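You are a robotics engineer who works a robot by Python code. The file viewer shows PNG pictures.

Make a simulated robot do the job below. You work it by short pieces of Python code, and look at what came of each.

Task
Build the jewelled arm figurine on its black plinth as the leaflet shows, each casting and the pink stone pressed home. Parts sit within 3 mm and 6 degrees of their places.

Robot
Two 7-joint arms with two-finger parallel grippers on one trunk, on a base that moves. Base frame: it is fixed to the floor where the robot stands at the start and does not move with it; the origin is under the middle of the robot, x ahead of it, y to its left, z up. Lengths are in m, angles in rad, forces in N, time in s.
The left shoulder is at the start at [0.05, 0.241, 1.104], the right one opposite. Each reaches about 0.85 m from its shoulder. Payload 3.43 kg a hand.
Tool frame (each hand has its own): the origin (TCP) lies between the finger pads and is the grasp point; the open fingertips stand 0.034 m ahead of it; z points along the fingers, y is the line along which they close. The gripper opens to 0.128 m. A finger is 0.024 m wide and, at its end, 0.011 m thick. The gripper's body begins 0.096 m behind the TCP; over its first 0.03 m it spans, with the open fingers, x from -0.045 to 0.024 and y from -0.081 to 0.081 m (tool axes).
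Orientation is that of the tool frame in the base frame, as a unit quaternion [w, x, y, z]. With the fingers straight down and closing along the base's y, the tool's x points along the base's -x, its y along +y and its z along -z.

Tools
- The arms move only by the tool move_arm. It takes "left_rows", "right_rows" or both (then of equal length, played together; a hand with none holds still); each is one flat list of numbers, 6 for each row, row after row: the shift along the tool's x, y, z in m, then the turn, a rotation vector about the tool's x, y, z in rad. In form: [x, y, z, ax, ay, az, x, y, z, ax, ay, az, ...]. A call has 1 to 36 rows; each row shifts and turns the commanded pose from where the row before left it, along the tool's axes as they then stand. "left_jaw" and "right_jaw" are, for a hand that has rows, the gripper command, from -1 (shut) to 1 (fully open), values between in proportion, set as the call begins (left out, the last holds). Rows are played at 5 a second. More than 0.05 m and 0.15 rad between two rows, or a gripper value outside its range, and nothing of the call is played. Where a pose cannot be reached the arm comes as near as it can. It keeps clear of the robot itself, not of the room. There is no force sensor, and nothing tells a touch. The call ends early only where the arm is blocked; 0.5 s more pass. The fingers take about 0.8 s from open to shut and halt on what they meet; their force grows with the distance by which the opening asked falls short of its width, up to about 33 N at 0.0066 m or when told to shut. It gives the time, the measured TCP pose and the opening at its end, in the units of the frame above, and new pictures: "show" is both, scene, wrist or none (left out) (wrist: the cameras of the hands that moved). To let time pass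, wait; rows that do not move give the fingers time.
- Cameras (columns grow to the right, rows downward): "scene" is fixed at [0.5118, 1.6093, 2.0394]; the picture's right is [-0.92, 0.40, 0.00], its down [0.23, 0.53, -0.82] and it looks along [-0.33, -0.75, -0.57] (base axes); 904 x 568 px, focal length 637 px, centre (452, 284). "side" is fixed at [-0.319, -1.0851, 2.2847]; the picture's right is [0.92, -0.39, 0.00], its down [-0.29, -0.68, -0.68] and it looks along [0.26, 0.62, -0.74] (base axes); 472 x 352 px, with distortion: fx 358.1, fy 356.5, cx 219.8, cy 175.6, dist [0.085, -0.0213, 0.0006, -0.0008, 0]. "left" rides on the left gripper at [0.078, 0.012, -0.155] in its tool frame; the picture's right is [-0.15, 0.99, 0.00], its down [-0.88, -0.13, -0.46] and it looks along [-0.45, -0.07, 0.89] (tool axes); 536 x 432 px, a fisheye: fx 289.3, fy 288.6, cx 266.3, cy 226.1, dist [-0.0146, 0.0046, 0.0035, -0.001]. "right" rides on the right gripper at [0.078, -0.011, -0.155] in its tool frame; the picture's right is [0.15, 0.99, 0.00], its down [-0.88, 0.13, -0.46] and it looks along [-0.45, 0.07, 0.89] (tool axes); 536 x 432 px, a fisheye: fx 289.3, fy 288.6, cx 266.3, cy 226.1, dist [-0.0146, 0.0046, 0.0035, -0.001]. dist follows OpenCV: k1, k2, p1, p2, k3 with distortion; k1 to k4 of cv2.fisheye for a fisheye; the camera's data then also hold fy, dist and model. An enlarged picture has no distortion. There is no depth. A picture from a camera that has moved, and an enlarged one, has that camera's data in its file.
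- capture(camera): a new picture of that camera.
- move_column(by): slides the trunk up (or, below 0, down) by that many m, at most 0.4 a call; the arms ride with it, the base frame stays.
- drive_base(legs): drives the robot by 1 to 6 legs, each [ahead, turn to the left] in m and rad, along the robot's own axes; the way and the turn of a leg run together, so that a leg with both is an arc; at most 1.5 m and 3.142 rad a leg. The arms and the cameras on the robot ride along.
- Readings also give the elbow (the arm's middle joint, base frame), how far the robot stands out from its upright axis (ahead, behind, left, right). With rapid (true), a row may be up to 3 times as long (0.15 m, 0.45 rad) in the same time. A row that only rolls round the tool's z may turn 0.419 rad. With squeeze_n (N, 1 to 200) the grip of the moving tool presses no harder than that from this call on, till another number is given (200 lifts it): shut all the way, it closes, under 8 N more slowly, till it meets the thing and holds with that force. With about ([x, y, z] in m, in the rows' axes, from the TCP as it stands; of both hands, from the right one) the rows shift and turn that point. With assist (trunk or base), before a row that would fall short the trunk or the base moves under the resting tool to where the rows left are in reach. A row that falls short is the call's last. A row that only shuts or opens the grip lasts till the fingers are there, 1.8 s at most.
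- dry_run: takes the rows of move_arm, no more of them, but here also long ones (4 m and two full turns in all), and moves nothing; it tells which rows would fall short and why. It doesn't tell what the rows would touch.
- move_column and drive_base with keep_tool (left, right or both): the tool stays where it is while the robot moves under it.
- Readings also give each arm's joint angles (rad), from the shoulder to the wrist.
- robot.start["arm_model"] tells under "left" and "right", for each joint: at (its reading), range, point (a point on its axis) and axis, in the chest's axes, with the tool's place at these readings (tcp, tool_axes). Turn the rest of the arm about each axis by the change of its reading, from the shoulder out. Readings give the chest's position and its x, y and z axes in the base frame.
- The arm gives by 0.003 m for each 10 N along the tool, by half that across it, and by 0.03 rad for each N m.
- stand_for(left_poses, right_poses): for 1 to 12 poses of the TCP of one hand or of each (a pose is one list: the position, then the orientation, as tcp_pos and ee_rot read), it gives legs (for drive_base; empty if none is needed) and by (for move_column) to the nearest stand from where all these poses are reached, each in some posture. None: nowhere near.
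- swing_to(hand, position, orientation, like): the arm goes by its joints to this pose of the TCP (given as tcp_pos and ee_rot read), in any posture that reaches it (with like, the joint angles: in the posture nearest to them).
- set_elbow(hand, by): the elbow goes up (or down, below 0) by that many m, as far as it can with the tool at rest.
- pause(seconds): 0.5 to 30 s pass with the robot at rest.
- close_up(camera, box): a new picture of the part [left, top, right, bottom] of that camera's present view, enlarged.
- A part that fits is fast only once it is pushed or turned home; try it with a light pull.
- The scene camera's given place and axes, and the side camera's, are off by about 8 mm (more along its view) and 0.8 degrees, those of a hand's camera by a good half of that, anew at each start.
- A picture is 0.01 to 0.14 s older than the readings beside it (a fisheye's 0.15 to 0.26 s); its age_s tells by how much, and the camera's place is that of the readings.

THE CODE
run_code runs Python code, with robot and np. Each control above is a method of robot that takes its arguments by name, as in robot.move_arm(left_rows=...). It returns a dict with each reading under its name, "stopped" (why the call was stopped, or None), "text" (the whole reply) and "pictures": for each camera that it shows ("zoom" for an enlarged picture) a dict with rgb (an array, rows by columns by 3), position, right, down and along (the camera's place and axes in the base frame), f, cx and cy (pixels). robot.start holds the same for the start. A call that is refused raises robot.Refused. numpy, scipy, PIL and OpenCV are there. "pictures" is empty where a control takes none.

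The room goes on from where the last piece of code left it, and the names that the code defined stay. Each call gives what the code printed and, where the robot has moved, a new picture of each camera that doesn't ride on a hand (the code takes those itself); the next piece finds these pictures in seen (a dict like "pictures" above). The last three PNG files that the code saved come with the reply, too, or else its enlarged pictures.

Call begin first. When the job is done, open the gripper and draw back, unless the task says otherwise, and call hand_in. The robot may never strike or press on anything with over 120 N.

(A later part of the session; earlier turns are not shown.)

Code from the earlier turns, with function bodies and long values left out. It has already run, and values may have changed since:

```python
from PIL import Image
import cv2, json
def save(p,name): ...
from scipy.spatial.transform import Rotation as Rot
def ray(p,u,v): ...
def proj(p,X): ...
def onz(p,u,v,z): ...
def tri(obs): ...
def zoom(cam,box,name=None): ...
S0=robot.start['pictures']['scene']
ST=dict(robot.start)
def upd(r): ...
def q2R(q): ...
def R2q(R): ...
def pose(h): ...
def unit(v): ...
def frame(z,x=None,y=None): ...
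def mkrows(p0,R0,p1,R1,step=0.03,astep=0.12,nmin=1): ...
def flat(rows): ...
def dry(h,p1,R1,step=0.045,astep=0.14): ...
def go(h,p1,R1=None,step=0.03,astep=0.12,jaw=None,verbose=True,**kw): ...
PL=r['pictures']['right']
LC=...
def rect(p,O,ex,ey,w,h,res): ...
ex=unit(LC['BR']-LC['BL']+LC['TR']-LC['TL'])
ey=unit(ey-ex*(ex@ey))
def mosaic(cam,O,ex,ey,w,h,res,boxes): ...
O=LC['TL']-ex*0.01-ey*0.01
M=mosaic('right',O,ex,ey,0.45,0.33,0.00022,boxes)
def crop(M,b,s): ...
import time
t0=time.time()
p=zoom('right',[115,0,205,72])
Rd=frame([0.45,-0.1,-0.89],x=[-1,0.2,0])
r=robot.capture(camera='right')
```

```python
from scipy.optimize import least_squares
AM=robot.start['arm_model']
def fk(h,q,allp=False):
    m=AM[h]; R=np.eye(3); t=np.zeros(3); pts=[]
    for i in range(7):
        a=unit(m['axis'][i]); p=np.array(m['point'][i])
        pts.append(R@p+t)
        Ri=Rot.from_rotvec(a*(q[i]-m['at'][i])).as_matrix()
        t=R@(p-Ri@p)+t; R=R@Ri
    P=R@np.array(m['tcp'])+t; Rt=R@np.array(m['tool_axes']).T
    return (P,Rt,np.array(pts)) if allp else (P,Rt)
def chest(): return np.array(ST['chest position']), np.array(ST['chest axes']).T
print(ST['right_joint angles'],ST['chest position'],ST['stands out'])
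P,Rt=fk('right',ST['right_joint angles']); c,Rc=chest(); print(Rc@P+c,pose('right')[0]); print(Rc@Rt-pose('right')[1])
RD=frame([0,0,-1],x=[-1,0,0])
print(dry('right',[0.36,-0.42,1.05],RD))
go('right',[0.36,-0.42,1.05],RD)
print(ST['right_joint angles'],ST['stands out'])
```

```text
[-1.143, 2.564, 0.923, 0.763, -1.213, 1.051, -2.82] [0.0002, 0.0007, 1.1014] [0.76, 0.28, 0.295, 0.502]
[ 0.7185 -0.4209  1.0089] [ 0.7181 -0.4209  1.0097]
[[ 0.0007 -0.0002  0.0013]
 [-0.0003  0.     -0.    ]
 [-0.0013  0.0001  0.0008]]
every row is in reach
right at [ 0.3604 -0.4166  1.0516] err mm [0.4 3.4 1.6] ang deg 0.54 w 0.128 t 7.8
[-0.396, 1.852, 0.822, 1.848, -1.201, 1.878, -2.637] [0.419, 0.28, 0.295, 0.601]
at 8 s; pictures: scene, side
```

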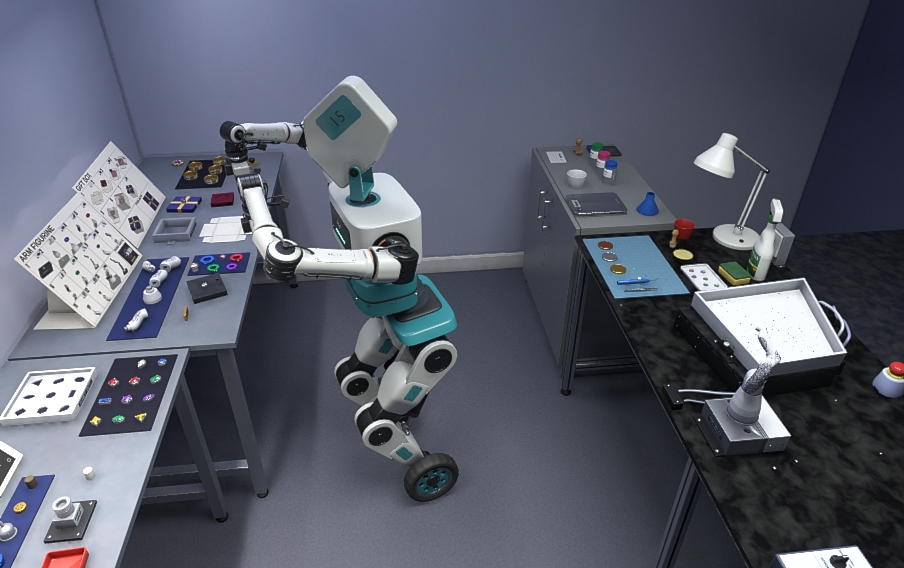

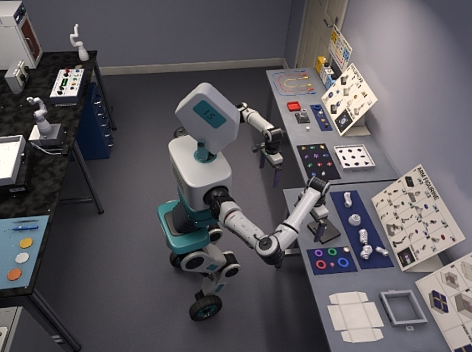

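```python
def ony(p,u,v,y):
    d=ray(p,u,v); o=np.array(p['position']); return o+d*(y-o[1])/d[1]
for n,u,v,y in [('knee front',360,430,0.18),('waist front',350,297,0.08),('chest front',335,215,0.0),('wheel',432,478,0.27)]:
    print(n,ony(S0,u,v,y))
def drive_to(x,y,hd,back=False,**kw):
    x0,y0,h0=ST['robot x, y, heading']; d=np.array([x-x0,y-y0]); L=np.linalg.norm(d)
    wrap=lambda a:(a+np.pi)%(2*np.pi)-np.pi
    legs=[]
    if L>0.004:
        a=np.arctan2(d[1],d[0])
        if back: a=wrap(a+np.pi); L=-L
        if abs(wrap(a-h0))>0.003: legs.append([0,float(wrap(a-h0))])
        legs.append([float(L),0]); h0=a
    if abs(wrap(hd-h0))>0.003: legs.append([0,float(wrap(hd-h0))])
    r=upd(robot.drive_base(legs=legs,**kw)); print(legs,r['stopped'],ST['robot x, y, heading'],ST['t']); return r
drive_to(0.17,-0.21,np.radians(-20))
print(ST['stands out'],ST['chest position'])
```

```text
knee front [0.2155 0.18   0.4563]
waist front [0.1767 0.08   0.9155]
chest front [0.1755 0.     1.1529]
wheel [0.0033 0.27   0.21  ]
[[0, -0.8885058926422937], [0.26945237055925114, 0], [0, 0.5404400422434277]] None [0.1692, -0.2055, -0.335] 13.7
[0.419, 0.28, 0.294, 0.601] [0.1705, -0.2061, 1.1042]
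at 14 s; pictures: scene, side
```

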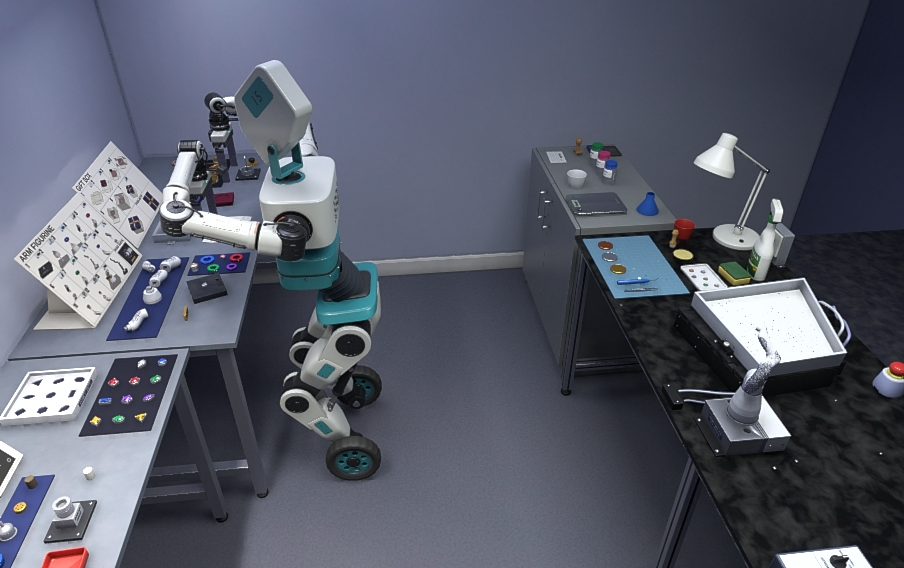

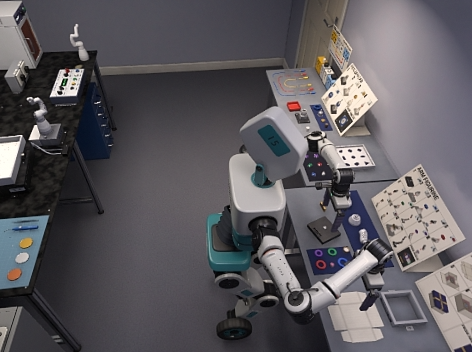

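```python
def Rz(a): return Rot.from_rotvec([0,0,a]).as_matrix()
def rel(x,y,z):
    bx,by,bh=ST['robot x, y, heading']; return np.array([bx,by,0])+Rz(bh)@np.array([x,y,z])
def down(hd): return Rz(hd)@RD   # fingers down, camera on the side opposite to heading hd
def ik(h,P,R,q0,base=None,wq=0.02):
    c,Rc=chest() if base is None else base
    Pl=Rc.T@(np.array(P)-c); Rl=Rc.T@R; rg=np.array(AM[h]['range']); q0=np.clip(q0,rg[:,0]+0.031,rg[:,1]-0.031)
    def f(q):
        p,r=fk(h,q); return np.r_[(p-Pl)*10,Rot.from_matrix(Rl.T@r).as_rotvec()*2,(q-q0)*wq*0.1]
    s=least_squares(f,q0,bounds=(rg[:,0]+0.03,rg[:,1]-0.03),max_nfev=60)
    e=f(s.x); return s.x,np.linalg.norm(e[:3])/10,np.linalg.norm(e[3:6])/2
def gpts(w=0.128):
    P=[]
    for s in(-1,1):
        for z in np.linspace(-0.096,0.034,6):
            for x in(-0.012,0.012):
                P+= [[x,s*w/2,z],[x,s*(w/2+0.011+0.012*(0.034-z)/0.13),z]]
    for x in(-0.045,0.024):
        for y in np.linspace(-0.081,0.081,5):
            for z in(-0.096,-0.126): P.append([x,y,z])
    for x in(0.06,0.10):
        for y in(-0.03,0.03):
            for z in(-0.135,-0.185): P.append([x,y,z])
    for z in(-0.16,-0.2,-0.24,-0.28):
        for a in np.arange(8)*np.pi/4: P.append([0.05*np.cos(a),0.05*np.sin(a),z])
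    return np.array(P)
nL=np.cross(ey,ex); 
if nL[0]>0: nL=-nL
print(nL)
ZT=0.77
def clear(p0,R0,p1,R1,w=0.128,n=12):
    G=gpts(w); rv=Rot.from_matrix(R0.T@R1).as_rotvec(); mz=9; ml=9
    for s in np.linspace(0,1,n):
        X=G@(R0@Rot.from_rotvec(rv*s).as_matrix()).T+p0+(p1-p0)*s
        mz=min(mz,X[:,2].min()-ZT); d=(X-LC['BL'])@nL; m=X[:,2]<1.07
        if m.any(): ml=min(ml,d[m].min())
    return round(mz,3),round(ml,3)
hd=ST['robot x, y, heading'][2]
print(dry('left',rel(0.36,0.27,1.05),down(hd-0.5)))
go('left',rel(0.36,0.27,1.05),down(hd-0.5))
print(ST['left_joint angles'],ST['left_elbow'])
def cam_in_tool(p,h):
    P,R=pose(h); return R.T@(p['position']-P), R.T@np.stack([p['right'],p['down'],p['along']],1)
for h in('left','right'):
    p=robot.capture(camera=h)['pictures'][h]; print(cam_in_tool(p,h))
```

```text
[-0.8146  0.315   0.4871]
every row is in reach
left at [ 0.5986 -0.0684  1.049 ] err mm [ 0.6446  0.4661 -1.    ] ang deg 0.26 w 0.1281 t 16.5
[1.922, 1.066, -1.353, 2.025, -1.164, 1.951, -2.581] [0.5283, 0.2016, 1.1616]
(array([ 0.079 ,  0.0105, -0.1548]), array([[-0.1425, -0.8804, -0.4523],
       [ 0.9897, -0.127 , -0.0646],
       [-0.0005, -0.457 ,  0.8895]]))
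(array([ 0.0778, -0.011 , -0.1542]), array([[ 0.1475, -0.8803, -0.4508],
       [ 0.9891,  0.1313,  0.0672],
       [-0.    , -0.4558,  0.89  ]]))
at 16 s; pictures: scene, side
```

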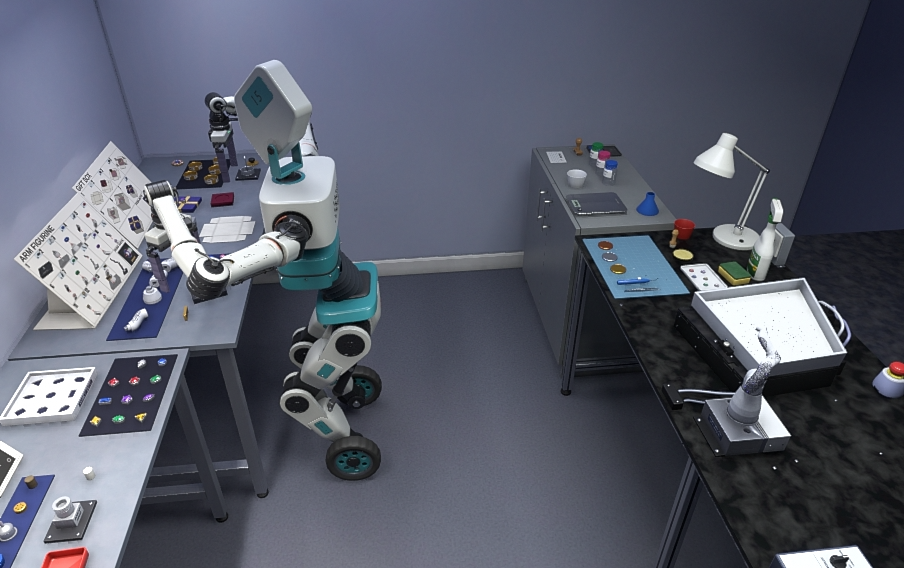

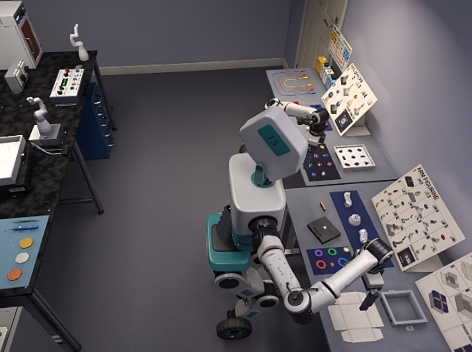

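```python
CAM={'left':np.array([0.078,0.012,-0.155]),'right':np.array([0.078,-0.011,-0.155])}
def look(h,T,az,el,dist,roll,off=0.18):
    # line of sight azimuth az, elevation el (deg, negative = down); roll 0: camera under/behind the hand
    az,el,roll=np.radians([az,el,roll])
    d=np.array([np.cos(el)*np.cos(az),np.cos(el)*np.sin(az),np.sin(el)])
    x0=np.array([np.sin(el)*np.cos(az),np.sin(el)*np.sin(az),-np.cos(el)])
    F=frame(d,x=x0)@Rz(roll)
    R=F@Rot.from_rotvec([0,off,0]).as_matrix()
    return np.array(T)-d*dist-R@CAM[h],R
TLf=np.array([0.89,-0.49,0.88])
views=[(-20,-35,0.36,0),(5,-35,0.36,0),(5,-40,0.34,-60),(-10,-50,0.34,-90),(-20,-30,0.36,-130),(-25,-30,0.34,-170),(-30,-45,0.36,-90),(-35,-50,0.36,-30),(-15,-60,0.36,20),(0,-45,0.4,60),(10,-20,0.33,30),(-20,-40,0.30,0)]
p0,R0=pose('right'); q=np.array(ST['right_joint angles'])
for v in views:
    P,R=look('right',TLf,*v); q,e,ea=ik('right',P,R,q)
    print(v,P,clear(p0,R0,P,R),q.round(2),round(e,4),round(ea,3)); p0,R0=P,R
```

```text
(-20, -35, 0.36, 0) [ 0.7712 -0.4351  1.0311] (np.float64(0.229), np.float64(0.152)) [-1.12  2.54  1.26  1.81 -2.01  0.88 -1.78] 0.0673 0.3
(5, -35, 0.36, 0) [ 0.7591 -0.4904  1.0311] (np.float64(0.229), np.float64(0.12)) [-1.12  2.54  1.22  1.64 -1.72  0.75 -2.39] 0.0192 0.077
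(5, -40, 0.34, -60) [ 0.763 -0.453  1.003] (np.float64(0.156), np.float64(0.118)) [-1.12  2.54  1.15  1.84 -2.13  0.76 -2.97] 0.0471 0.205
(-10, -50, 0.34, -90) [ 0.7804 -0.4209  1.0059] (np.float64(0.156), np.float64(0.117)) [-1.12  2.54  1.11  1.95 -2.39  0.81 -2.97] 0.0839 0.493
(-20, -30, 0.36, -130) [ 0.7242 -0.3972  0.9422] (np.float64(0.101), np.float64(0.117)) [-1.12  2.54  0.91  2.17 -2.83  0.96 -2.97] 0.0917 0.587
(-25, -30, 0.34, -170) [ 0.7301 -0.418   0.9233] (np.float64(0.101), np.float64(0.136)) [-0.93  2.54  0.71  2.23 -2.83  0.83 -2.97] 0.1154 1.027
(-30, -45, 0.36, -90) [ 0.7892 -0.3753  1.0091] (np.float64(0.119), np.float64(0.128)) [-1.12  2.54  1.23  1.95 -2.19  0.93 -2.97] 0.126 0.599
(-35, -50, 0.36, -30) [ 0.8308 -0.407   1.052 ] (np.float64(0.161), np.float64(0.124)) [-1.12  2.54  1.32  1.71 -1.8   0.9  -2.26] 0.1314 0.601
(-15, -60, 0.36, 20) [ 0.8365 -0.4823  1.0725] (np.float64(0.224), np.float64(0.102)) [-1.12  2.54  1.31  1.47 -1.44  0.87 -2.02] 0.098 0.445
(0, -45, 0.4, 60) [ 0.7489 -0.5269  1.0692] (np.float64(0.225), np.float64(0.102)) [-1.12  2.54  1.32  1.43 -1.38  0.92 -1.66] 0.0061 0.029
(10, -20, 0.33, 30) [ 0.7574 -0.5286  0.981 ] (np.float64(0.15), np.float64(0.079)) [-1.12  2.48  0.89  1.66 -2.2   0.2  -1.52] 0.0 0.0
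(-20, -40, 0.3, 0) [ 0.8272 -0.4554  1.0034] (np.float64(0.15), np.float64(0.079)) [-1.12  2.54  1.16  1.69 -1.91  0.7  -1.9 ] 0.0976 0.363
at 16 s; pictures: none, as the robot has not moved
```

```python
def fkfast(h,q):
    m=AMn[h]; R=np.eye(3); t=np.zeros(3); A=np.zeros((7,3)); Pt=np.zeros((7,3))
    for i in range(7):
        a=m['axis'][i]; p=m['point'][i]; Pt[i]=R@p+t; A[i]=R@a
        th=q[i]-m['at'][i]; K=m['K'][i]; Ri=np.eye(3)+np.sin(th)*K+(1-np.cos(th))*m['K2'][i]
        t=R@(p-Ri@p)+t; R=R@Ri
    return R@m['tcp']+t,R@m['T'],Pt,A
def skew(a): return np.array([[0,-a[2],a[1]],[a[2],0,-a[0]],[-a[1],a[0],0]])
AMn={}
for h in AM:
    m=AM[h]; ax=[unit(a) for a in m['axis']]
    AMn[h]=dict(axis=ax,point=np.array(m['point']),at=np.array(m['at']),tcp=np.array(m['tcp']),T=np.array(m['tool_axes']).T,K=[skew(a) for a in ax],K2=[skew(a)@skew(a) for a in ax],rg=np.array(m['range']))
def ik(h,P,R,q0,base=None,it=60,center=0.05):
    c,Rc=chest() if base is None else base
    Pl=Rc.T@(np.array(P)-c); Rl=Rc.T@R; rg=AMn[h]['rg']; q=np.array(q0,float); mid=rg.mean(1); half=(rg[:,1]-rg[:,0])/2
    for k in range(it):
        p,r,Pt,A=fkfast(h,q); e=np.r_[Pl-p,0.25*Rot.from_matrix(Rl@r.T).as_rotvec()]
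        J=np.vstack([np.cross(A,p-Pt).T,0.25*A.T]); Ji=J.T@np.linalg.inv(J@J.T+1e-4*np.eye(6))
        dq=Ji@e
        if k<it-12: dq+=(np.eye(7)-Ji@J)@(-center*4*((q-mid)/half)**5)
        n=np.abs(dq).max(); q=np.clip(q+dq*min(1,0.4/max(n,1e-9)),rg[:,0]+0.02,rg[:,1]-0.02)
    p,r,Pt,A=fkfast(h,q)
    return q,np.linalg.norm(Pl-p),np.linalg.norm(Rot.from_matrix(Rl@r.T).as_rotvec())
def elbow(h,q,base=None):
    c,Rc=chest() if base is None else base
    return Rc@fkfast(h,q)[2][3]+c
def margin(h,q): rg=AMn[h]['rg']; return np.minimum(q-rg[:,0],rg[:,1]-q).min()
def iks(h,P,R,base=None,n=16,show=True):
    rng=np.random.default_rng(0); out=[]
    for i in range(n):
        q0=np.array([rng.uniform(0,2.2),rng.uniform(0,1.3),rng.uniform(-2,1),rng.uniform(0.8,2.2),rng.uniform(-2.5,2.5),rng.uniform(-1.8,1.8),rng.uniform(-2.8,2.8)])
        q,e,ea=ik(h,P,R,q0,base)
        if e<0.002 and ea<0.01 and all(np.abs(q-o).max()>0.5 for o in out): out.append(q)
    out.sort(key=lambda q:-margin(h,q))
    if show:
        for q in out: print('   ',q.round(2),'m %.2f'%margin(h,q),'elbow',elbow(h,q,base).round(2))
    return out
for v in views[:6]:
    P,R=look('right',TLf,*v); print(v); iks('right',P,R)
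print('down'); iks('right',[0.6,-0.5,1.0],down(hd+0.3))
```

```text
(-20, -35, 0.36, 0)
    [ 1.91  0.2  -1.74  1.4  -1.98  1.27 -1.83] m 0.60 elbow [ 0.4  -0.59  1.2 ]
    [ 2.03  0.17 -1.92  1.4   1.3  -1.15  1.36] m 0.57 elbow [ 0.39 -0.57  1.24]
    [ 1.68  0.2  -1.42  1.4   0.92 -1.47  1.19] m 0.54 elbow [ 0.41 -0.59  1.14]
    [ 1.29  0.01 -0.83  1.4   0.37 -1.74  0.83] m 0.26 elbow [ 0.43 -0.54  1.03]
(5, -35, 0.36, 0)
    [ 1.82  0.53 -1.62  1.52  1.31 -1.01  0.69] m 0.93 elbow [ 0.35 -0.67  1.17]
    [ 1.42  0.45 -1.05  1.52  1.   -1.35  0.53] m 0.66 elbow [ 0.37 -0.66  1.07]
    [ 1.78  0.53 -1.57  1.52 -1.86  1.04 -2.46] m 0.54 elbow [ 0.35 -0.67  1.16]
    [ 1.14  0.18 -0.54  1.52  0.61 -1.63  0.25] m 0.38 elbow [ 0.39 -0.59  0.99]
(5, -40, 0.34, -60)
    [ 1.73  0.39 -1.59  1.55  1.04 -1.19 -0.11] m 0.79 elbow [ 0.38 -0.64  1.15]
    [ 1.16  0.15 -0.77  1.55  0.47 -1.62 -0.56] m 0.39 elbow [ 0.4  -0.58  0.99]
    [ 1.37  0.3  -1.09  1.55 -2.41  1.47  2.8 ] m 0.20 elbow [ 0.39 -0.62  1.05]
(-10, -50, 0.34, -90)
    [ 1.8   0.09 -1.65  1.25  1.11 -1.39 -0.46] m 0.49 elbow [ 0.42 -0.56  1.17]
    [ 1.75  0.09 -1.57  1.25 -2.1   1.43  2.66] m 0.34 elbow [ 0.42 -0.56  1.16]
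    [ 1.38 -0.02 -0.99  1.25  0.49 -1.71 -0.77] m 0.29 elbow [ 0.43 -0.53  1.06]
(-20, -30, 0.36, -130)
    [ 1.48  0.12 -1.7   1.71  0.32 -1.69 -0.58] m 0.32 elbow [ 0.42 -0.57  1.07]
    [ 0.72 -0.09 -0.92  1.71 -0.49 -1.61 -1.39] m 0.31 elbow [ 0.35 -0.48  0.88]
    [ 1.64  0.09 -1.86  1.71 -2.67  1.62  2.72] m 0.19 elbow [ 0.43 -0.56  1.12]
    [ 0.52 -0.28 -0.7   1.71  2.42  1.45  1.52] m 0.12 elbow [ 0.32 -0.41  0.86]
(-25, -30, 0.34, -170)
    [ 0.75  0.05 -1.01  1.72 -0.44 -1.53 -1.91] m 0.45 elbow [ 0.35 -0.52  0.89]
    [ 1.43  0.19 -1.74  1.72  0.19 -1.62 -1.21] m 0.38 elbow [ 0.41 -0.59  1.06]
    [ 1.75  0.07 -2.09  1.72 -2.65  1.5   2.27] m 0.21 elbow [ 0.43 -0.56  1.15]
    [ 0.47 -0.2  -0.69  1.72  2.43  1.32  0.9 ] m 0.20 elbow [ 0.3  -0.43  0.84]
down
    [ 1.94  0.48 -1.71  1.45  1.89 -1.65  0.65] m 0.36 elbow [ 0.35 -0.66  1.21]
    [ 1.94  0.48 -1.7   1.45 -1.26  1.66 -2.49] m 0.35 elbow [ 0.35 -0.66  1.2 ]
at 16 s; pictures: none, as the robot has not moved
```

```python
def swing(h,P,R,like):
    r=upd(robot.swing_to(hand=h,position=[float(x) for x in P],orientation=R2q(R),like=[float(x) for x in like]))
    print('swing',r['stopped'],pose(h)[0],ST[h+'_joint angles'],ST[h+'_elbow'],ST['t']); return r
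P,R=look('right',[0.68,-0.62,1.0],-10,-40,0.36,0); print(P,pose('right')[0])
q,e,ea=ik('right',P,R,[1.82,0.53,-1.62,1.52,1.31,-1.01,0.69]); print(q,e,ea)
swing('right',P,R,q)
```

```text
[ 0.5669 -0.5889  1.1619] [ 0.3721 -0.7199  1.0515]
[ 2.1285  0.9626 -1.4326  1.9081  1.574  -1.5416  0.8132] 2.9893669801409083e-16 2.1619165643000967e-16
swing None [ 0.5679 -0.5887  1.1618] [2.063, 0.949, -1.346, 1.904, 1.546, -1.587, 0.813] [0.2237, -0.7327, 1.197] 21.6
at 22 s; pictures: scene, side
```

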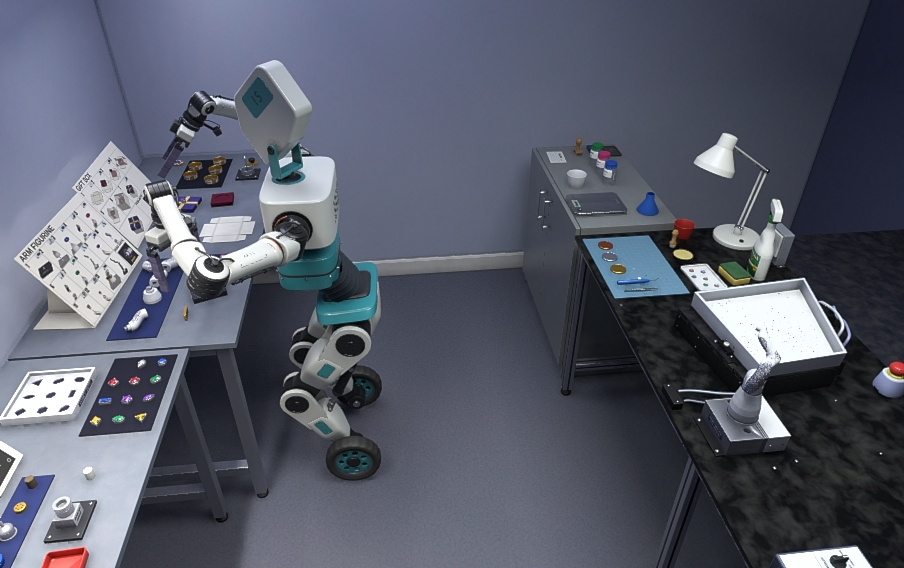

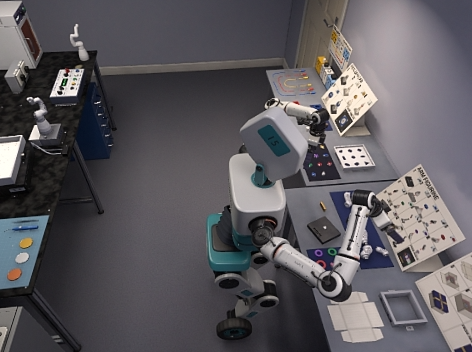

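```python
def shot(h,T,half,name=None):
    # enlarged picture centred on world point T; half = half box size in px
    p=robot.capture(camera=h)['pictures'][h]; u,v=proj(p,T)[0]; H,W=p['rgb'].shape[:2]
    hw=half if h in('left','right') else half*W/H
    u=np.clip(u,hw,W-hw); v=np.clip(v,half,H-half)
    z=zoom(h,[u-hw,v-half,u+hw,v+half],name); z=dict(z); z['cam']=h
    if h in('left','right'): z['P'],z['R']=pose(h)
    return z
def sgo(h,P,R,minz=0.03,minl=0.04,**kw):
    p0,R0=pose(h); cz,cl=clear(p0,R0,np.array(P),R,ST[h+'_width']); t=dry(h,P,R)
    if cz<minz or cl<minl or not t.startswith('every row'):
        print('NOT GOING',cz,cl,t); return False
    r=go(h,P,R,**kw); return not r['stopped']
def rest(s=0.5): upd(robot.pause(seconds=s))
CAL={'left':[],'right':[]}
views=[(-20,-35,0.36,0),(5,-35,0.36,0),(5,-40,0.34,-60),(-10,-50,0.34,-90),(-20,-30,0.36,-130),(-20,-30,0.36,-170),(-25,-45,0.36,-90),(-30,-48,0.38,-30),(-15,-55,0.38,20),(0,-45,0.4,70),(10,-22,0.35,30),(-15,-35,0.31,0)]
for v in views:
    P,R=look('right',TLf,*v)
    if sgo('right',P,R):
        rest(); CAL['right'].append(shot('right',TLf,85))
print(len(CAL['right']))
save(CAL['right'][-1],'a.png')
```

```text
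right at [ 0.7699 -0.4344  1.0321] err mm [-1.2897  0.6506  0.9596] ang deg 0.08 w 0.128 t 24.0
right at [ 0.7585 -0.4905  1.0311] err mm [-0.5987 -0.0896 -0.0404] ang deg 0.23 w 0.128 t 25.7
right at [ 0.7652 -0.4532  1.0045] err mm [ 2.2253 -0.1966  1.4839] ang deg 0.50 w 0.128 t 28.4
right at [ 0.7786 -0.4191  1.0054] err mm [-1.754   1.8205 -0.4686] ang deg 0.09 w 0.128 t 30.1
right at [ 0.7248 -0.3981  0.9419] err mm [ 0.6398 -0.8735 -0.301 ] ang deg 0.46 w 0.128 t 32.3
right at [ 0.7081 -0.4274  0.9321] err mm [-0.0365 -1.1178 -1.2335] ang deg 0.58 w 0.128 t 34.4
right at [ 0.7789 -0.3846  1.0082] err mm [-0.7234 -0.1242 -0.8752] ang deg 0.36 w 0.128 t 37.9
NOT GOING 0.16 0.133 right hand would fall short: row 8 (row 8: the arm would meet the robot's body; short by 0.007 m and 0.122 rad; the last pose is in reach with the trunk moved by 0.05 m; with assist the robot looks for a place from which the rows are in reach)
right at [ 0.808  -0.4725  1.086 ] err mm [-1.4328  2.5575  2.5154] ang deg 0.29 w 0.128 t 41.8
right at [ 0.7448 -0.5324  1.067 ] err mm [ 0.7805 -0.1265  2.7052] ang deg 0.27 w 0.128 t 43.9
right at [ 0.7419 -0.5304  0.9938] err mm [-0.7903  0.7744  0.6078] ang deg 0.29 w 0.128 t 46.4
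right at [ 0.8057 -0.4551  1.0023] err mm [-0.7146  1.1153 -0.1616] ang deg 0.57 w 0.128 t 48.3
11
at 49 s; pictures: scene, side, a.png
```

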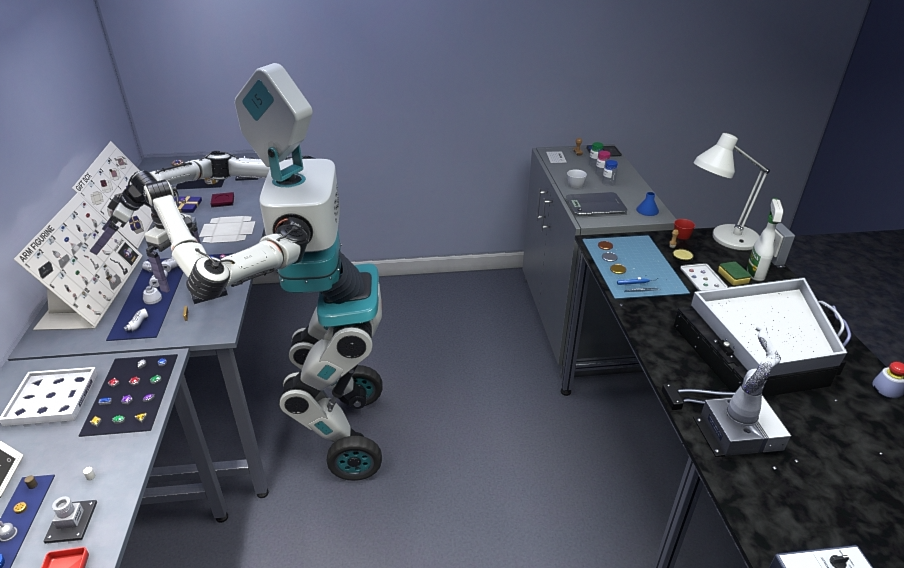

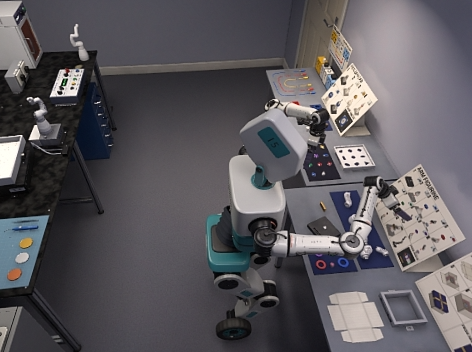

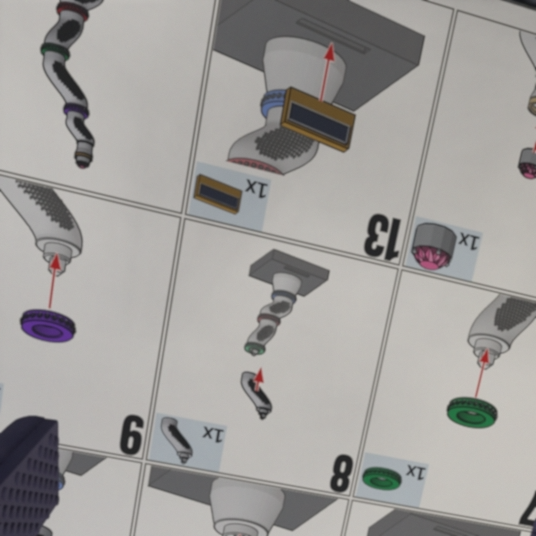

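```python
print(ST['chest position'],ST['right_joint angles'])
PRpark=(np.array([0.47,-0.68,1.08]),frame([0.5,0.1,-0.85],x=[-1,0,0]))
sgo('right',*PRpark); print(ST['right_joint angles'])
for v in [(-20,-35,0.36,0),(-45,-35,0.36,0),(-45,-40,0.34,60),(-30,-30,0.36,170)]:
    P,R=look('left',TLf,*v); print(v); iks('left',P,R)
```

```text
[0.1697, -0.2072, 1.0946] [1.607, 0.204, -1.377, 1.271, 0.897, -1.33, 0.995]
right at [ 0.4698 -0.6809  1.0812] err mm [-0.2 -0.9  1.2] ang deg 0.37 w 0.128 t 52.1
[1.559, 1.391, -0.939, 1.953, 1.775, -1.6, 0.318]
(-20, -35, 0.36, 0)
    [ 1.74  0.04 -1.51  1.25  0.98 -1.41  1.23] m 0.45 elbow [ 0.58 -0.1   1.16]
    [ 1.9   0.04 -1.75  1.25 -1.95  1.26 -1.83] m 0.44 elbow [ 0.57 -0.1   1.2 ]
    [ 1.41 -0.07 -1.    1.25  0.49 -1.65  0.96] m 0.34 elbow [ 0.57 -0.13  1.07]
(-45, -35, 0.36, 0)
    [ 1.82  0.39 -1.64  1.45  1.3  -1.01  0.74] m 0.79 elbow [0.6  0.   1.18]
    [ 1.8   0.39 -1.61  1.45 -1.86  1.03 -2.4 ] m 0.60 elbow [0.6  0.   1.17]
    [ 1.21  0.13 -0.69  1.44  0.64 -1.55  0.36] m 0.45 elbow [ 0.59 -0.07  1.01]
(-45, -40, 0.34, 60)
    [ 1.8   0.23 -1.69  1.44  1.09 -1.13 -0.04] m 0.63 elbow [ 0.6  -0.05  1.17]
    [ 1.25  0.07 -0.92  1.44  0.52 -1.55 -0.45] m 0.45 elbow [ 0.58 -0.09  1.02]
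    [ 1.41  0.17 -1.15  1.44 -2.43  1.44  2.84] m 0.16 elbow [ 0.6  -0.06  1.07]
(-30, -30, 0.36, 170)
    [ 0.84  0.29 -1.1   1.92 -0.15 -1.36 -1.91] m 0.59 elbow [ 0.54 -0.    0.91]
    [ 1.46  0.38 -1.76  1.92  0.14 -1.36 -1.29] m 0.59 elbow [ 0.61 -0.    1.07]
    [ 0.39 -0.11 -0.6   1.92  2.75  1.19  0.6 ] m 0.11 elbow [ 0.41 -0.08  0.83]
at 52 s; pictures: scene, side
```

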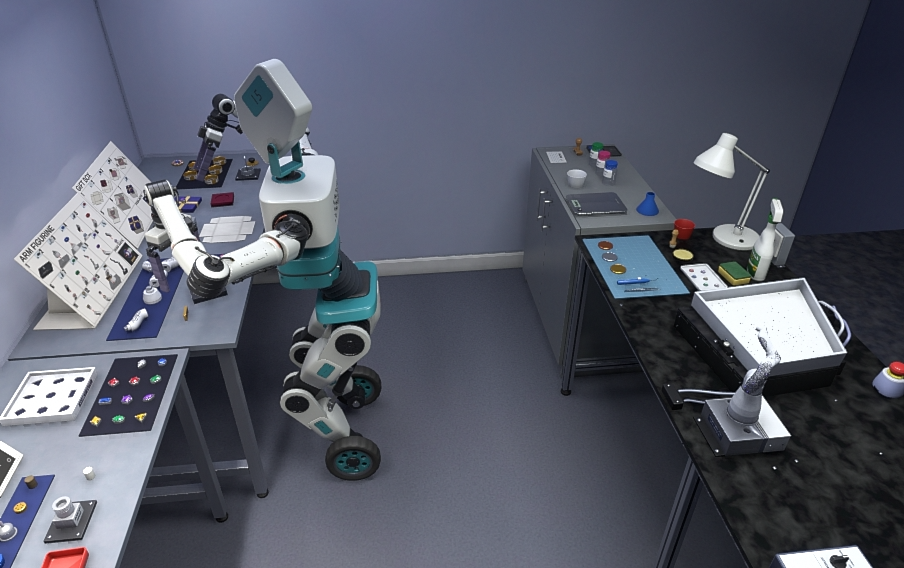

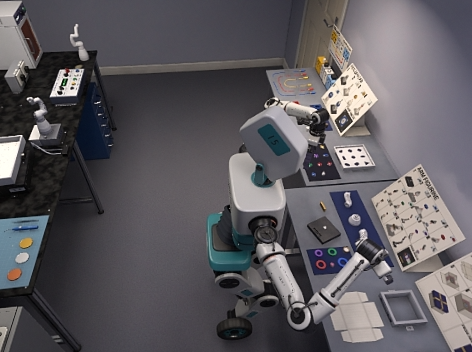

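```python
P,R=look('left',[0.72,-0.15,1.0],-35,-40,0.36,0); print(P,pose('left')[0])
q,e,ea=ik('left',P,R,[1.82,0.39,-1.64,1.45,1.3,-1.01,0.74]); print(q,e,ea)
swing('left',P,R,q)
views=[(-45,-35,0.36,0),(-20,-35,0.36,0),(-45,-40,0.34,60),(-30,-50,0.34,90),(-30,-30,0.36,130),(-30,-30,0.36,170),(-20,-42,0.36,90),(-55,-48,0.38,30),(-30,-55,0.38,-20),(-40,-45,0.4,-70),(-50,-22,0.35,-30),(-28,-35,0.31,0)]
for v in views:
    P,R=look('left',TLf,*v)
    if sgo('left',P,R):
        rest(); CAL['left'].append(shot('left',TLf,85))
print(len(CAL['left']))
save(CAL['left'][-1],'a.png')
```

```text
[ 0.6175 -0.0929  1.1619] [ 0.5986 -0.0683  1.0489]
[ 2.1741  1.2431 -1.2399  2.2194  1.809  -1.6489  0.7909] 1.2586013583571652e-16 3.457065126707811e-16
swing None [ 0.6174 -0.0913  1.1609] [2.143, 1.234, -1.197, 2.21, 1.806, -1.67, 0.792] [0.4849, 0.2436, 1.1744] 57.3
left at [ 0.7878 -0.4086  1.0323] err mm [-1.4804 -2.349   1.1596] ang deg 0.40 w 0.1281 t 60.4
left at [ 0.7637 -0.4553  1.0305] err mm [ 0.3768  1.3636 -0.6404] ang deg 0.47 w 0.1281 t 62.3
left at [ 0.7692 -0.4351  1.004 ] err mm [1.0352 1.5506 1.6473] ang deg 0.23 w 0.1281 t 65.7
left at [ 0.76   -0.4729  1.0048] err mm [-0.9394 -0.8441 -0.4258] ang deg 0.36 w 0.1281 t 67.4
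left at [ 0.7101 -0.4211  0.9418] err mm [-2.2213  0.7448  0.2624] ang deg 0.20 w 0.1281 t 69.6
left at [ 0.7265 -0.3922  0.9306] err mm [ 1.793  -1.4548 -2.5831] ang deg 0.64 w 0.1281 t 71.8
left at [ 0.7297 -0.4822  1.0012] err mm [-0.8447  1.8973  0.6143] ang deg 0.37 w 0.1281 t 75.2
left at [ 0.7947 -0.4165  1.0651] err mm [-0.2927 -1.3601  2.0346] ang deg 0.22 w 0.1281 t 77.7
NOT GOING 0.236 0.121 left hand would fall short: row 9 (row 9: the arm is stretched; short by 0.004 m and 0.087 rad; the last pose is in reach with the trunk moved by 0.05 m; with assist the robot looks for a place from which the rows are in reach)
left at [ 0.8049 -0.3637  1.0645] err mm [-0.7345  0.7712 -0.4592] ang deg 0.34 w 0.1281 t 82.0
left at [ 0.8034 -0.3642  0.9943] err mm [0.3224 0.2699 0.6442] ang deg 0.32 w 0.1281 t 84.4
left at [ 0.8048 -0.4586  1.0014] err mm [-0.559  -0.0136 -1.0616] ang deg 0.32 w 0.1281 t 86.5
11
at 87 s; pictures: scene, side, a.png
```

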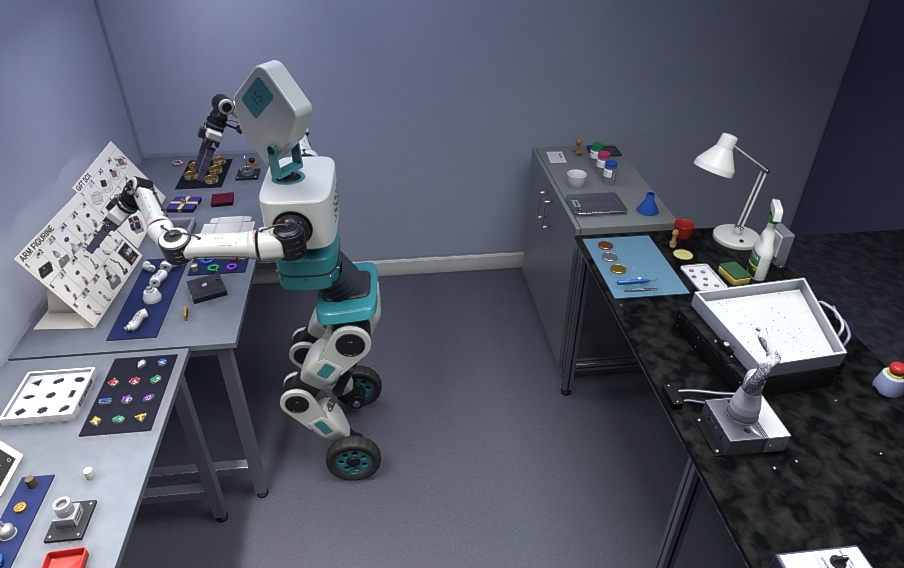

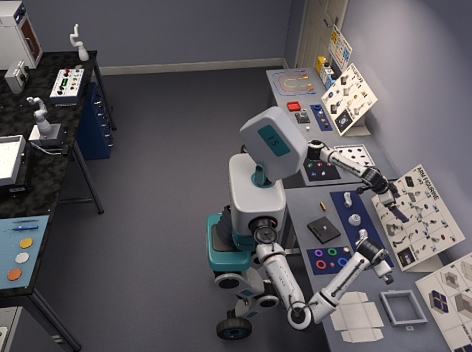

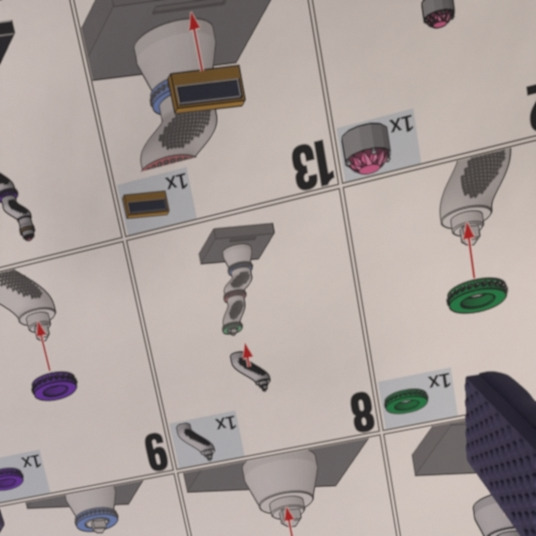

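```python
import pickle
pickle.dump(CAL,open('cal.pkl','wb'))
res=0.0004
Mg=cv2.cvtColor(cv2.resize(M,None,fx=0.00022/res,fy=0.00022/res,interpolation=cv2.INTER_AREA),cv2.COLOR_RGB2GRAY)
msk=np.zeros_like(Mg); msk[110:750,30:1080]=255
pts=cv2.goodFeaturesToTrack(Mg,250,0.03,22,mask=msk,blockSize=9)[:,0].round().astype(int)
sift=cv2.SIFT_create(); kM,dM=sift.detectAndCompute(Mg,None)
OBS=[]; VIEWS=CAL['left']+CAL['right']
for vi,p in enumerate(VIEWS):
    im,m=rect(p,O,ex,ey,0.45,0.33,res); g=cv2.cvtColor(im,cv2.COLOR_RGB2GRAY)
    k,d=sift.detectAndCompute(g,m.astype(np.uint8)); ms=cv2.BFMatcher().knnMatch(d,dM,k=2)
    gd=[a for a,b in ms if a.distance<0.75*b.distance and np.linalg.norm(np.array(k[a.queryIdx].pt)-kM[a.trainIdx].pt)<70]
    Hm,inl=cv2.findHomography(np.float32([kM[a.trainIdx].pt for a in gd]),np.float32([k[a.queryIdx].pt for a in gd]),cv2.RANSAC,2.0)
    gw=cv2.warpPerspective(g,Hm,Mg.shape[::-1],flags=cv2.INTER_CUBIC|cv2.WARP_INVERSE_MAP); mw=cv2.warpPerspective(m.astype(np.uint8),Hm,Mg.shape[::-1],flags=cv2.INTER_NEAREST|cv2.WARP_INVERSE_MAP)
    n=0
    for j,(x,y) in enumerate(pts):
        if mw[y-20:y+21,x-20:x+21].min()==0: continue
        c=cv2.matchTemplate(gw[y-19:y+20,x-19:x+20],Mg[y-15:y+16,x-15:x+16],cv2.TM_CCOEFF_NORMED)
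        _,mx,_,(a,b)=cv2.minMaxLoc(c)
        if mx<0.92 or a in(0,8) or b in(0,8): continue
        sx=0.5*(c[b,a-1]-c[b,a+1])/(c[b,a-1]-2*c[b,a]+c[b,a+1]); sy=0.5*(c[b-1,a]-c[b+1,a])/(c[b-1,a]-2*c[b,a]+c[b+1,a])
        w=Hm@np.array([x+a-4+sx,y+b-4+sy,1]); w=w[:2]/w[2]
        uv=proj(p,O+w[0]*res*ex+w[1]*res*ey)[0]; OBS.append((vi,j,uv[0],uv[1])); n+=1
    print(vi,len(gd),inl.sum(),n,end=' | ')
OBS=np.array(OBS); cnt=np.bincount(OBS[:,1].astype(int),minlength=len(pts)); OBS=OBS[cnt[OBS[:,1].astype(int)]>=4]; print(len(OBS))
for h in CAL:
    a=np.array([np.r_[p['R'].T@(p['position']-p['P']),Rot.from_matrix(p['R'].T@np.stack([p['right'],p['down'],p['along']],1)).as_rotvec()] for p in CAL[h]])
    print(h,a.mean(0),a.std(0)*1000)
```

```text
0 278 268 105 | 1 293 279 97 | 2 279 270 93 | 3 245 236 93 | 4 249 241 89 | 5 270 260 101 | 6 301 290 105 | 7 105 103 108 | 8 277 264 107 | 9 320 311 99 | 10 268 264 71 | 11 247 229 102 | 12 233 217 99 | 13 259 239 98 | 14 235 217 79 | 15 206 191 85 | 16 258 249 97 | 17 254 235 103 | 18 259 246 112 | 19 237 223 117 | 20 258 240 111 | 21 214 206 68 | 2072
left [ 0.0776  0.0115 -0.1553 -0.3501 -0.4059  1.6821] [0.6891 1.0357 1.0312 1.3946 1.0879 1.1581]
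right [ 0.0771 -0.0119 -0.1547 -0.389  -0.3359  1.3945] [0.6818 0.8272 1.0739 1.0763 1.4551 1.0246]
at 87 s; pictures: none, as the robot has not moved
```

```python
from scipy.sparse import lil_matrix
def Rcam(p): 
    U,_,Vt=np.linalg.svd(np.stack([p['right'],p['down'],p['along']],1)); return U@Vt
NOM={h:(np.mean([p['R'].T@(p['position']-p['P']) for p in CAL[h]],0),Rot.from_matrix([p['R'].T@Rcam(p) for p in CAL[h]]).mean().as_matrix()) for h in CAL}
ids=np.unique(OBS[:,1].astype(int)); im_={j:i for i,j in enumerate(ids)}
vi_=OBS[:,0].astype(int); pi_=np.array([im_[int(j)] for j in OBS[:,1]])
X0=O+pts[ids,0:1]*res*ex+pts[ids,1:2]*res*ey
nv=len(VIEWS); Cp=np.array([p['position'] for p in VIEWS]); CR=np.array([Rcam(p) for p in VIEWS]); Fv=np.array([[p['f'],p['cx'],p['cy']] for p in VIEWS])
Tp=np.array([p['P']+p['R']@NOM[p['cam']][0] for p in VIEWS]); TR=np.array([p['R']@NOM[p['cam']][1] for p in VIEWS])
hi=np.array([0 if p['cam']=='left' else 1 for p in VIEWS])
def ba(wc,wt):
    def parts(x):
        he=x[:12].reshape(2,6); dv=x[12:12+6*nv].reshape(nv,6); X=X0+x[12+6*nv:].reshape(-1,3)
        # dv: corrected nominal-camera pose relative to the picture's pose
        Pn=Cp+dv[:,:3]; Rn=CR@Rot.from_rotvec(dv[:,3:]).as_matrix()
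        Pc=Pn+np.einsum('nij,nj->ni',Rn,he[hi,:3]); Rc=Rn@Rot.from_rotvec(he[hi,3:]).as_matrix()
        c=np.einsum('nji,nj->ni',Rc[vi_],X[pi_]-Pc[vi_]); uv=c[:,:2]/c[:,2:]*Fv[vi_,:1]+Fv[vi_,1:]
        dt=np.hstack([Pn-Tp,Rot.from_matrix(np.transpose(TR,(0,2,1))@Rn).as_rotvec()])
        return uv-OBS[:,2:],dv,dt,X
    def f(x):
        e,dv,dt,X=parts(x)
        return np.r_[e.ravel()/0.2,(dv/wc).ravel(),(dt/wt).ravel(),x[:12]/0.01]
    n=12+6*nv+X0.size; S=lil_matrix((2*len(OBS)+12*nv+12,n),dtype=int)
    for k in range(len(OBS)):
        S[2*k:2*k+2,6*hi[vi_[k]]:6*hi[vi_[k]]+6]=1; S[2*k:2*k+2,12+6*vi_[k]:18+6*vi_[k]]=1; S[2*k:2*k+2,12+6*nv+3*pi_[k]:15+6*nv+3*pi_[k]]=1
    for v in range(nv):
        for o in(0,6*nv): S[2*len(OBS)+o+6*v:2*len(OBS)+o+6*v+6,12+6*v:18+6*v]=1
    S[-12:,:12]=1
    from scipy.optimize._numdiff import approx_derivative,group_columns
    S=S.tocsr(); grp=group_columns(S); x=np.zeros(n)
    for it in range(8):
        r=f(x); J=approx_derivative(f,x,sparsity=(S,grp)).toarray(); w=np.ones(len(r)); w[:2*len(OBS)]=1/np.sqrt(1+(r[:2*len(OBS)]/2)**2) if it>1 else 1
        A=(J*w[:,None]); Hs=A.T@A; x=x-np.linalg.solve(Hs,A.T@(r*w))
    e,dv,dt,X=parts(x)
    print('px',e.std(),np.median(np.abs(e)),'cam resid',dv.std(0)*1000,'tcp resid',dt.std(0)*1000)
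    print(x[:12].reshape(2,6)*1000,'sd',np.sqrt(np.diag(np.linalg.inv(Hs)))[:12]*1000)
    return x,dv,dt,X
w=np.array([.0006]*3+[.001]*3)
x,dv,dt,X=ba(w,w)
```

```text
px 0.03968828543511967 0.02137099038250767 cam resid [0.7007 0.5347 0.5626 0.7522 0.7107 0.7977] tcp resid [0.5147 0.5211 0.6904 0.8211 0.8459 1.1016]
[[ 4.5958  5.5772 -3.3965 -2.3308 -0.4318  3.3793]
 [ 1.5137 -4.1493 -2.8734  2.0934 -4.8281  8.8912]] sd [0.1626 0.4885 1.4421 0.3037 0.3615 0.6524 0.1663 0.4452 1.4406 0.3054 0.3438 0.6596]
at 87 s; pictures: none, as the robot has not moved
```

```python
for v,sh in [((-35,-35,0.55,0),(0,0,0)),((-40,-35,0.6,30),(0,0,0)),((-35,-30,0.58,90),(0,0,0)),((-30,-35,0.40,0),(0.05,0.16,0)),((-30,-35,0.38,0),(-0.03,-0.12,0)),((-35,-30,0.27,0),(0,0,0)),((-35,-30,0.45,0),(0,0,0.12))]:
    P,R=look('left',TLf+np.array(sh),*v)
    if sgo('left',P,R):
        rest(); CAL['left'].append(shot('left',TLf,85*0.36/v[2]))
def matchall(VIEWS):
    OBS=[]
    for vi,p in enumerate(VIEWS):
        im,m=rect(p,O,ex,ey,0.45,0.33,res); g=cv2.cvtColor(im,cv2.COLOR_RGB2GRAY)
        k,d=sift.detectAndCompute(g,m.astype(np.uint8)); ms=cv2.BFMatcher().knnMatch(d,dM,k=2)
        gd=[a for a,b in ms if a.distance<0.75*b.distance and np.linalg.norm(np.array(k[a.queryIdx].pt)-kM[a.trainIdx].pt)<70]
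        Hm,inl=cv2.findHomography(np.float32([kM[a.trainIdx].pt for a in gd]),np.float32([k[a.queryIdx].pt for a in gd]),cv2.RANSAC,2.0)
        gw=cv2.warpPerspective(g,Hm,Mg.shape[::-1],flags=cv2.INTER_CUBIC|cv2.WARP_INVERSE_MAP); mw=cv2.warpPerspective(m.astype(np.uint8),Hm,Mg.shape[::-1],flags=cv2.INTER_NEAREST|cv2.WARP_INVERSE_MAP)
        for j,(x,y) in enumerate(pts):
            if mw[y-20:y+21,x-20:x+21].min()==0: continue
            c=cv2.matchTemplate(gw[y-19:y+20,x-19:x+20],Mg[y-15:y+16,x-15:x+16],cv2.TM_CCOEFF_NORMED)
            _,mx,_,(a,b)=cv2.minMaxLoc(c)
            if mx<0.92 or a in(0,8) or b in(0,8): continue
            sx=0.5*(c[b,a-1]-c[b,a+1])/(c[b,a-1]-2*c[b,a]+c[b,a+1]); sy=0.5*(c[b-1,a]-c[b+1,a])/(c[b-1,a]-2*c[b,a]+c[b+1,a])
            w=Hm@np.array([x+a-4+sx,y+b-4+sy,1]); w=w[:2]/w[2]
            uv=proj(p,O+w[0]*res*ex+w[1]*res*ey)[0]; OBS.append((vi,j,uv[0],uv[1]))
    OBS=np.array(OBS); cnt=np.bincount(OBS[:,1].astype(int),minlength=len(pts)); return OBS[cnt[OBS[:,1].astype(int)]>=4]
VIEWS=CAL['left']+CAL['right']; OBS=matchall(VIEWS)
NOM={h:(np.mean([p['R'].T@(p['position']-p['P']) for p in CAL[h]],0),Rot.from_matrix([p['R'].T@Rcam(p) for p in CAL[h]]).mean().as_matrix()) for h in CAL}
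ids=np.unique(OBS[:,1].astype(int)); im_={j:i for i,j in enumerate(ids)}
vi_=OBS[:,0].astype(int); pi_=np.array([im_[int(j)] for j in OBS[:,1]])
X0=O+pts[ids,0:1]*res*ex+pts[ids,1:2]*res*ey
nv=len(VIEWS); Cp=np.array([p['position'] for p in VIEWS]); CR=np.array([Rcam(p) for p in VIEWS]); Fv=np.array([[p['f'],p['cx'],p['cy']] for p in VIEWS])
Tp=np.array([p['P']+p['R']@NOM[p['cam']][0] for p in VIEWS]); TR=np.array([p['R']@NOM[p['cam']][1] for p in VIEWS])
hi=np.array([0 if p['cam']=='left' else 1 for p in VIEWS])
x,dv,dt,X=ba(w,w); print(NOM)
```

```text
left at [ 0.6483 -0.3346  1.1421] err mm [-0.4758  1.1423  1.9801] ang deg 0.30 w 0.1281 t 89.2
left at [ 0.6117 -0.301   1.1574] err mm [ 0.1691  0.879  -1.1074] ang deg 0.46 w 0.1281 t 91.1
left at [ 0.5644 -0.3223  1.0736] err mm [ 0.7825 -1.0294 -2.7777] ang deg 0.46 w 0.1281 t 93.8
left at [ 0.7927 -0.2589  1.0555] err mm [ 0.0397 -0.1102  1.4166] ang deg 0.13 w 0.1281 t 97.5
left at [ 0.7256 -0.5481  1.046 ] err mm [-1.2484 -1.1187  3.3881] ang deg 0.18 w 0.1281 t 100.4
left at [ 0.8309 -0.4617  0.9723] err mm [ 1.1696  0.7481 -1.8967] ang deg 0.22 w 0.1281 t 102.6
left at [ 0.699  -0.3742  1.1849] err mm [-3.0372 -1.1636  0.7033] ang deg 0.14 w 0.1281 t 105.4
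px 0.04053206889272889 0.021494908799951418 cam resid [0.6941 0.5503 0.5304 0.7364 0.703  0.7918] tcp resid [0.5148 0.5024 0.6767 0.8596 0.9153 1.0179]
[[ 4.5611  5.5585 -3.6591 -2.3674 -0.5517  3.5034]
 [ 1.5212 -4.0523 -3.2287  2.0986 -4.7897  8.7337]] sd [0.1397 0.2159 0.4991 0.2538 0.3186 0.5916 0.1586 0.2032 0.4797 0.2982 0.3297 0.6117]
{'left': (array([ 0.0774,  0.0116, -0.1553]), array([[-0.1461, -0.8804, -0.4513],
       [ 0.9893, -0.1301, -0.0664],
       [-0.0003, -0.4561,  0.8899]])), 'right': (array([ 0.0771, -0.0119, -0.1547]), array([[ 0.1472, -0.8808, -0.4501],
       [ 0.9891,  0.1313,  0.0667],
       [ 0.0004, -0.455 ,  0.8905]]))}
at 106 s; pictures: scene, side, 193_zoom.png, 198_zoom.png, 203_zoom.png
```

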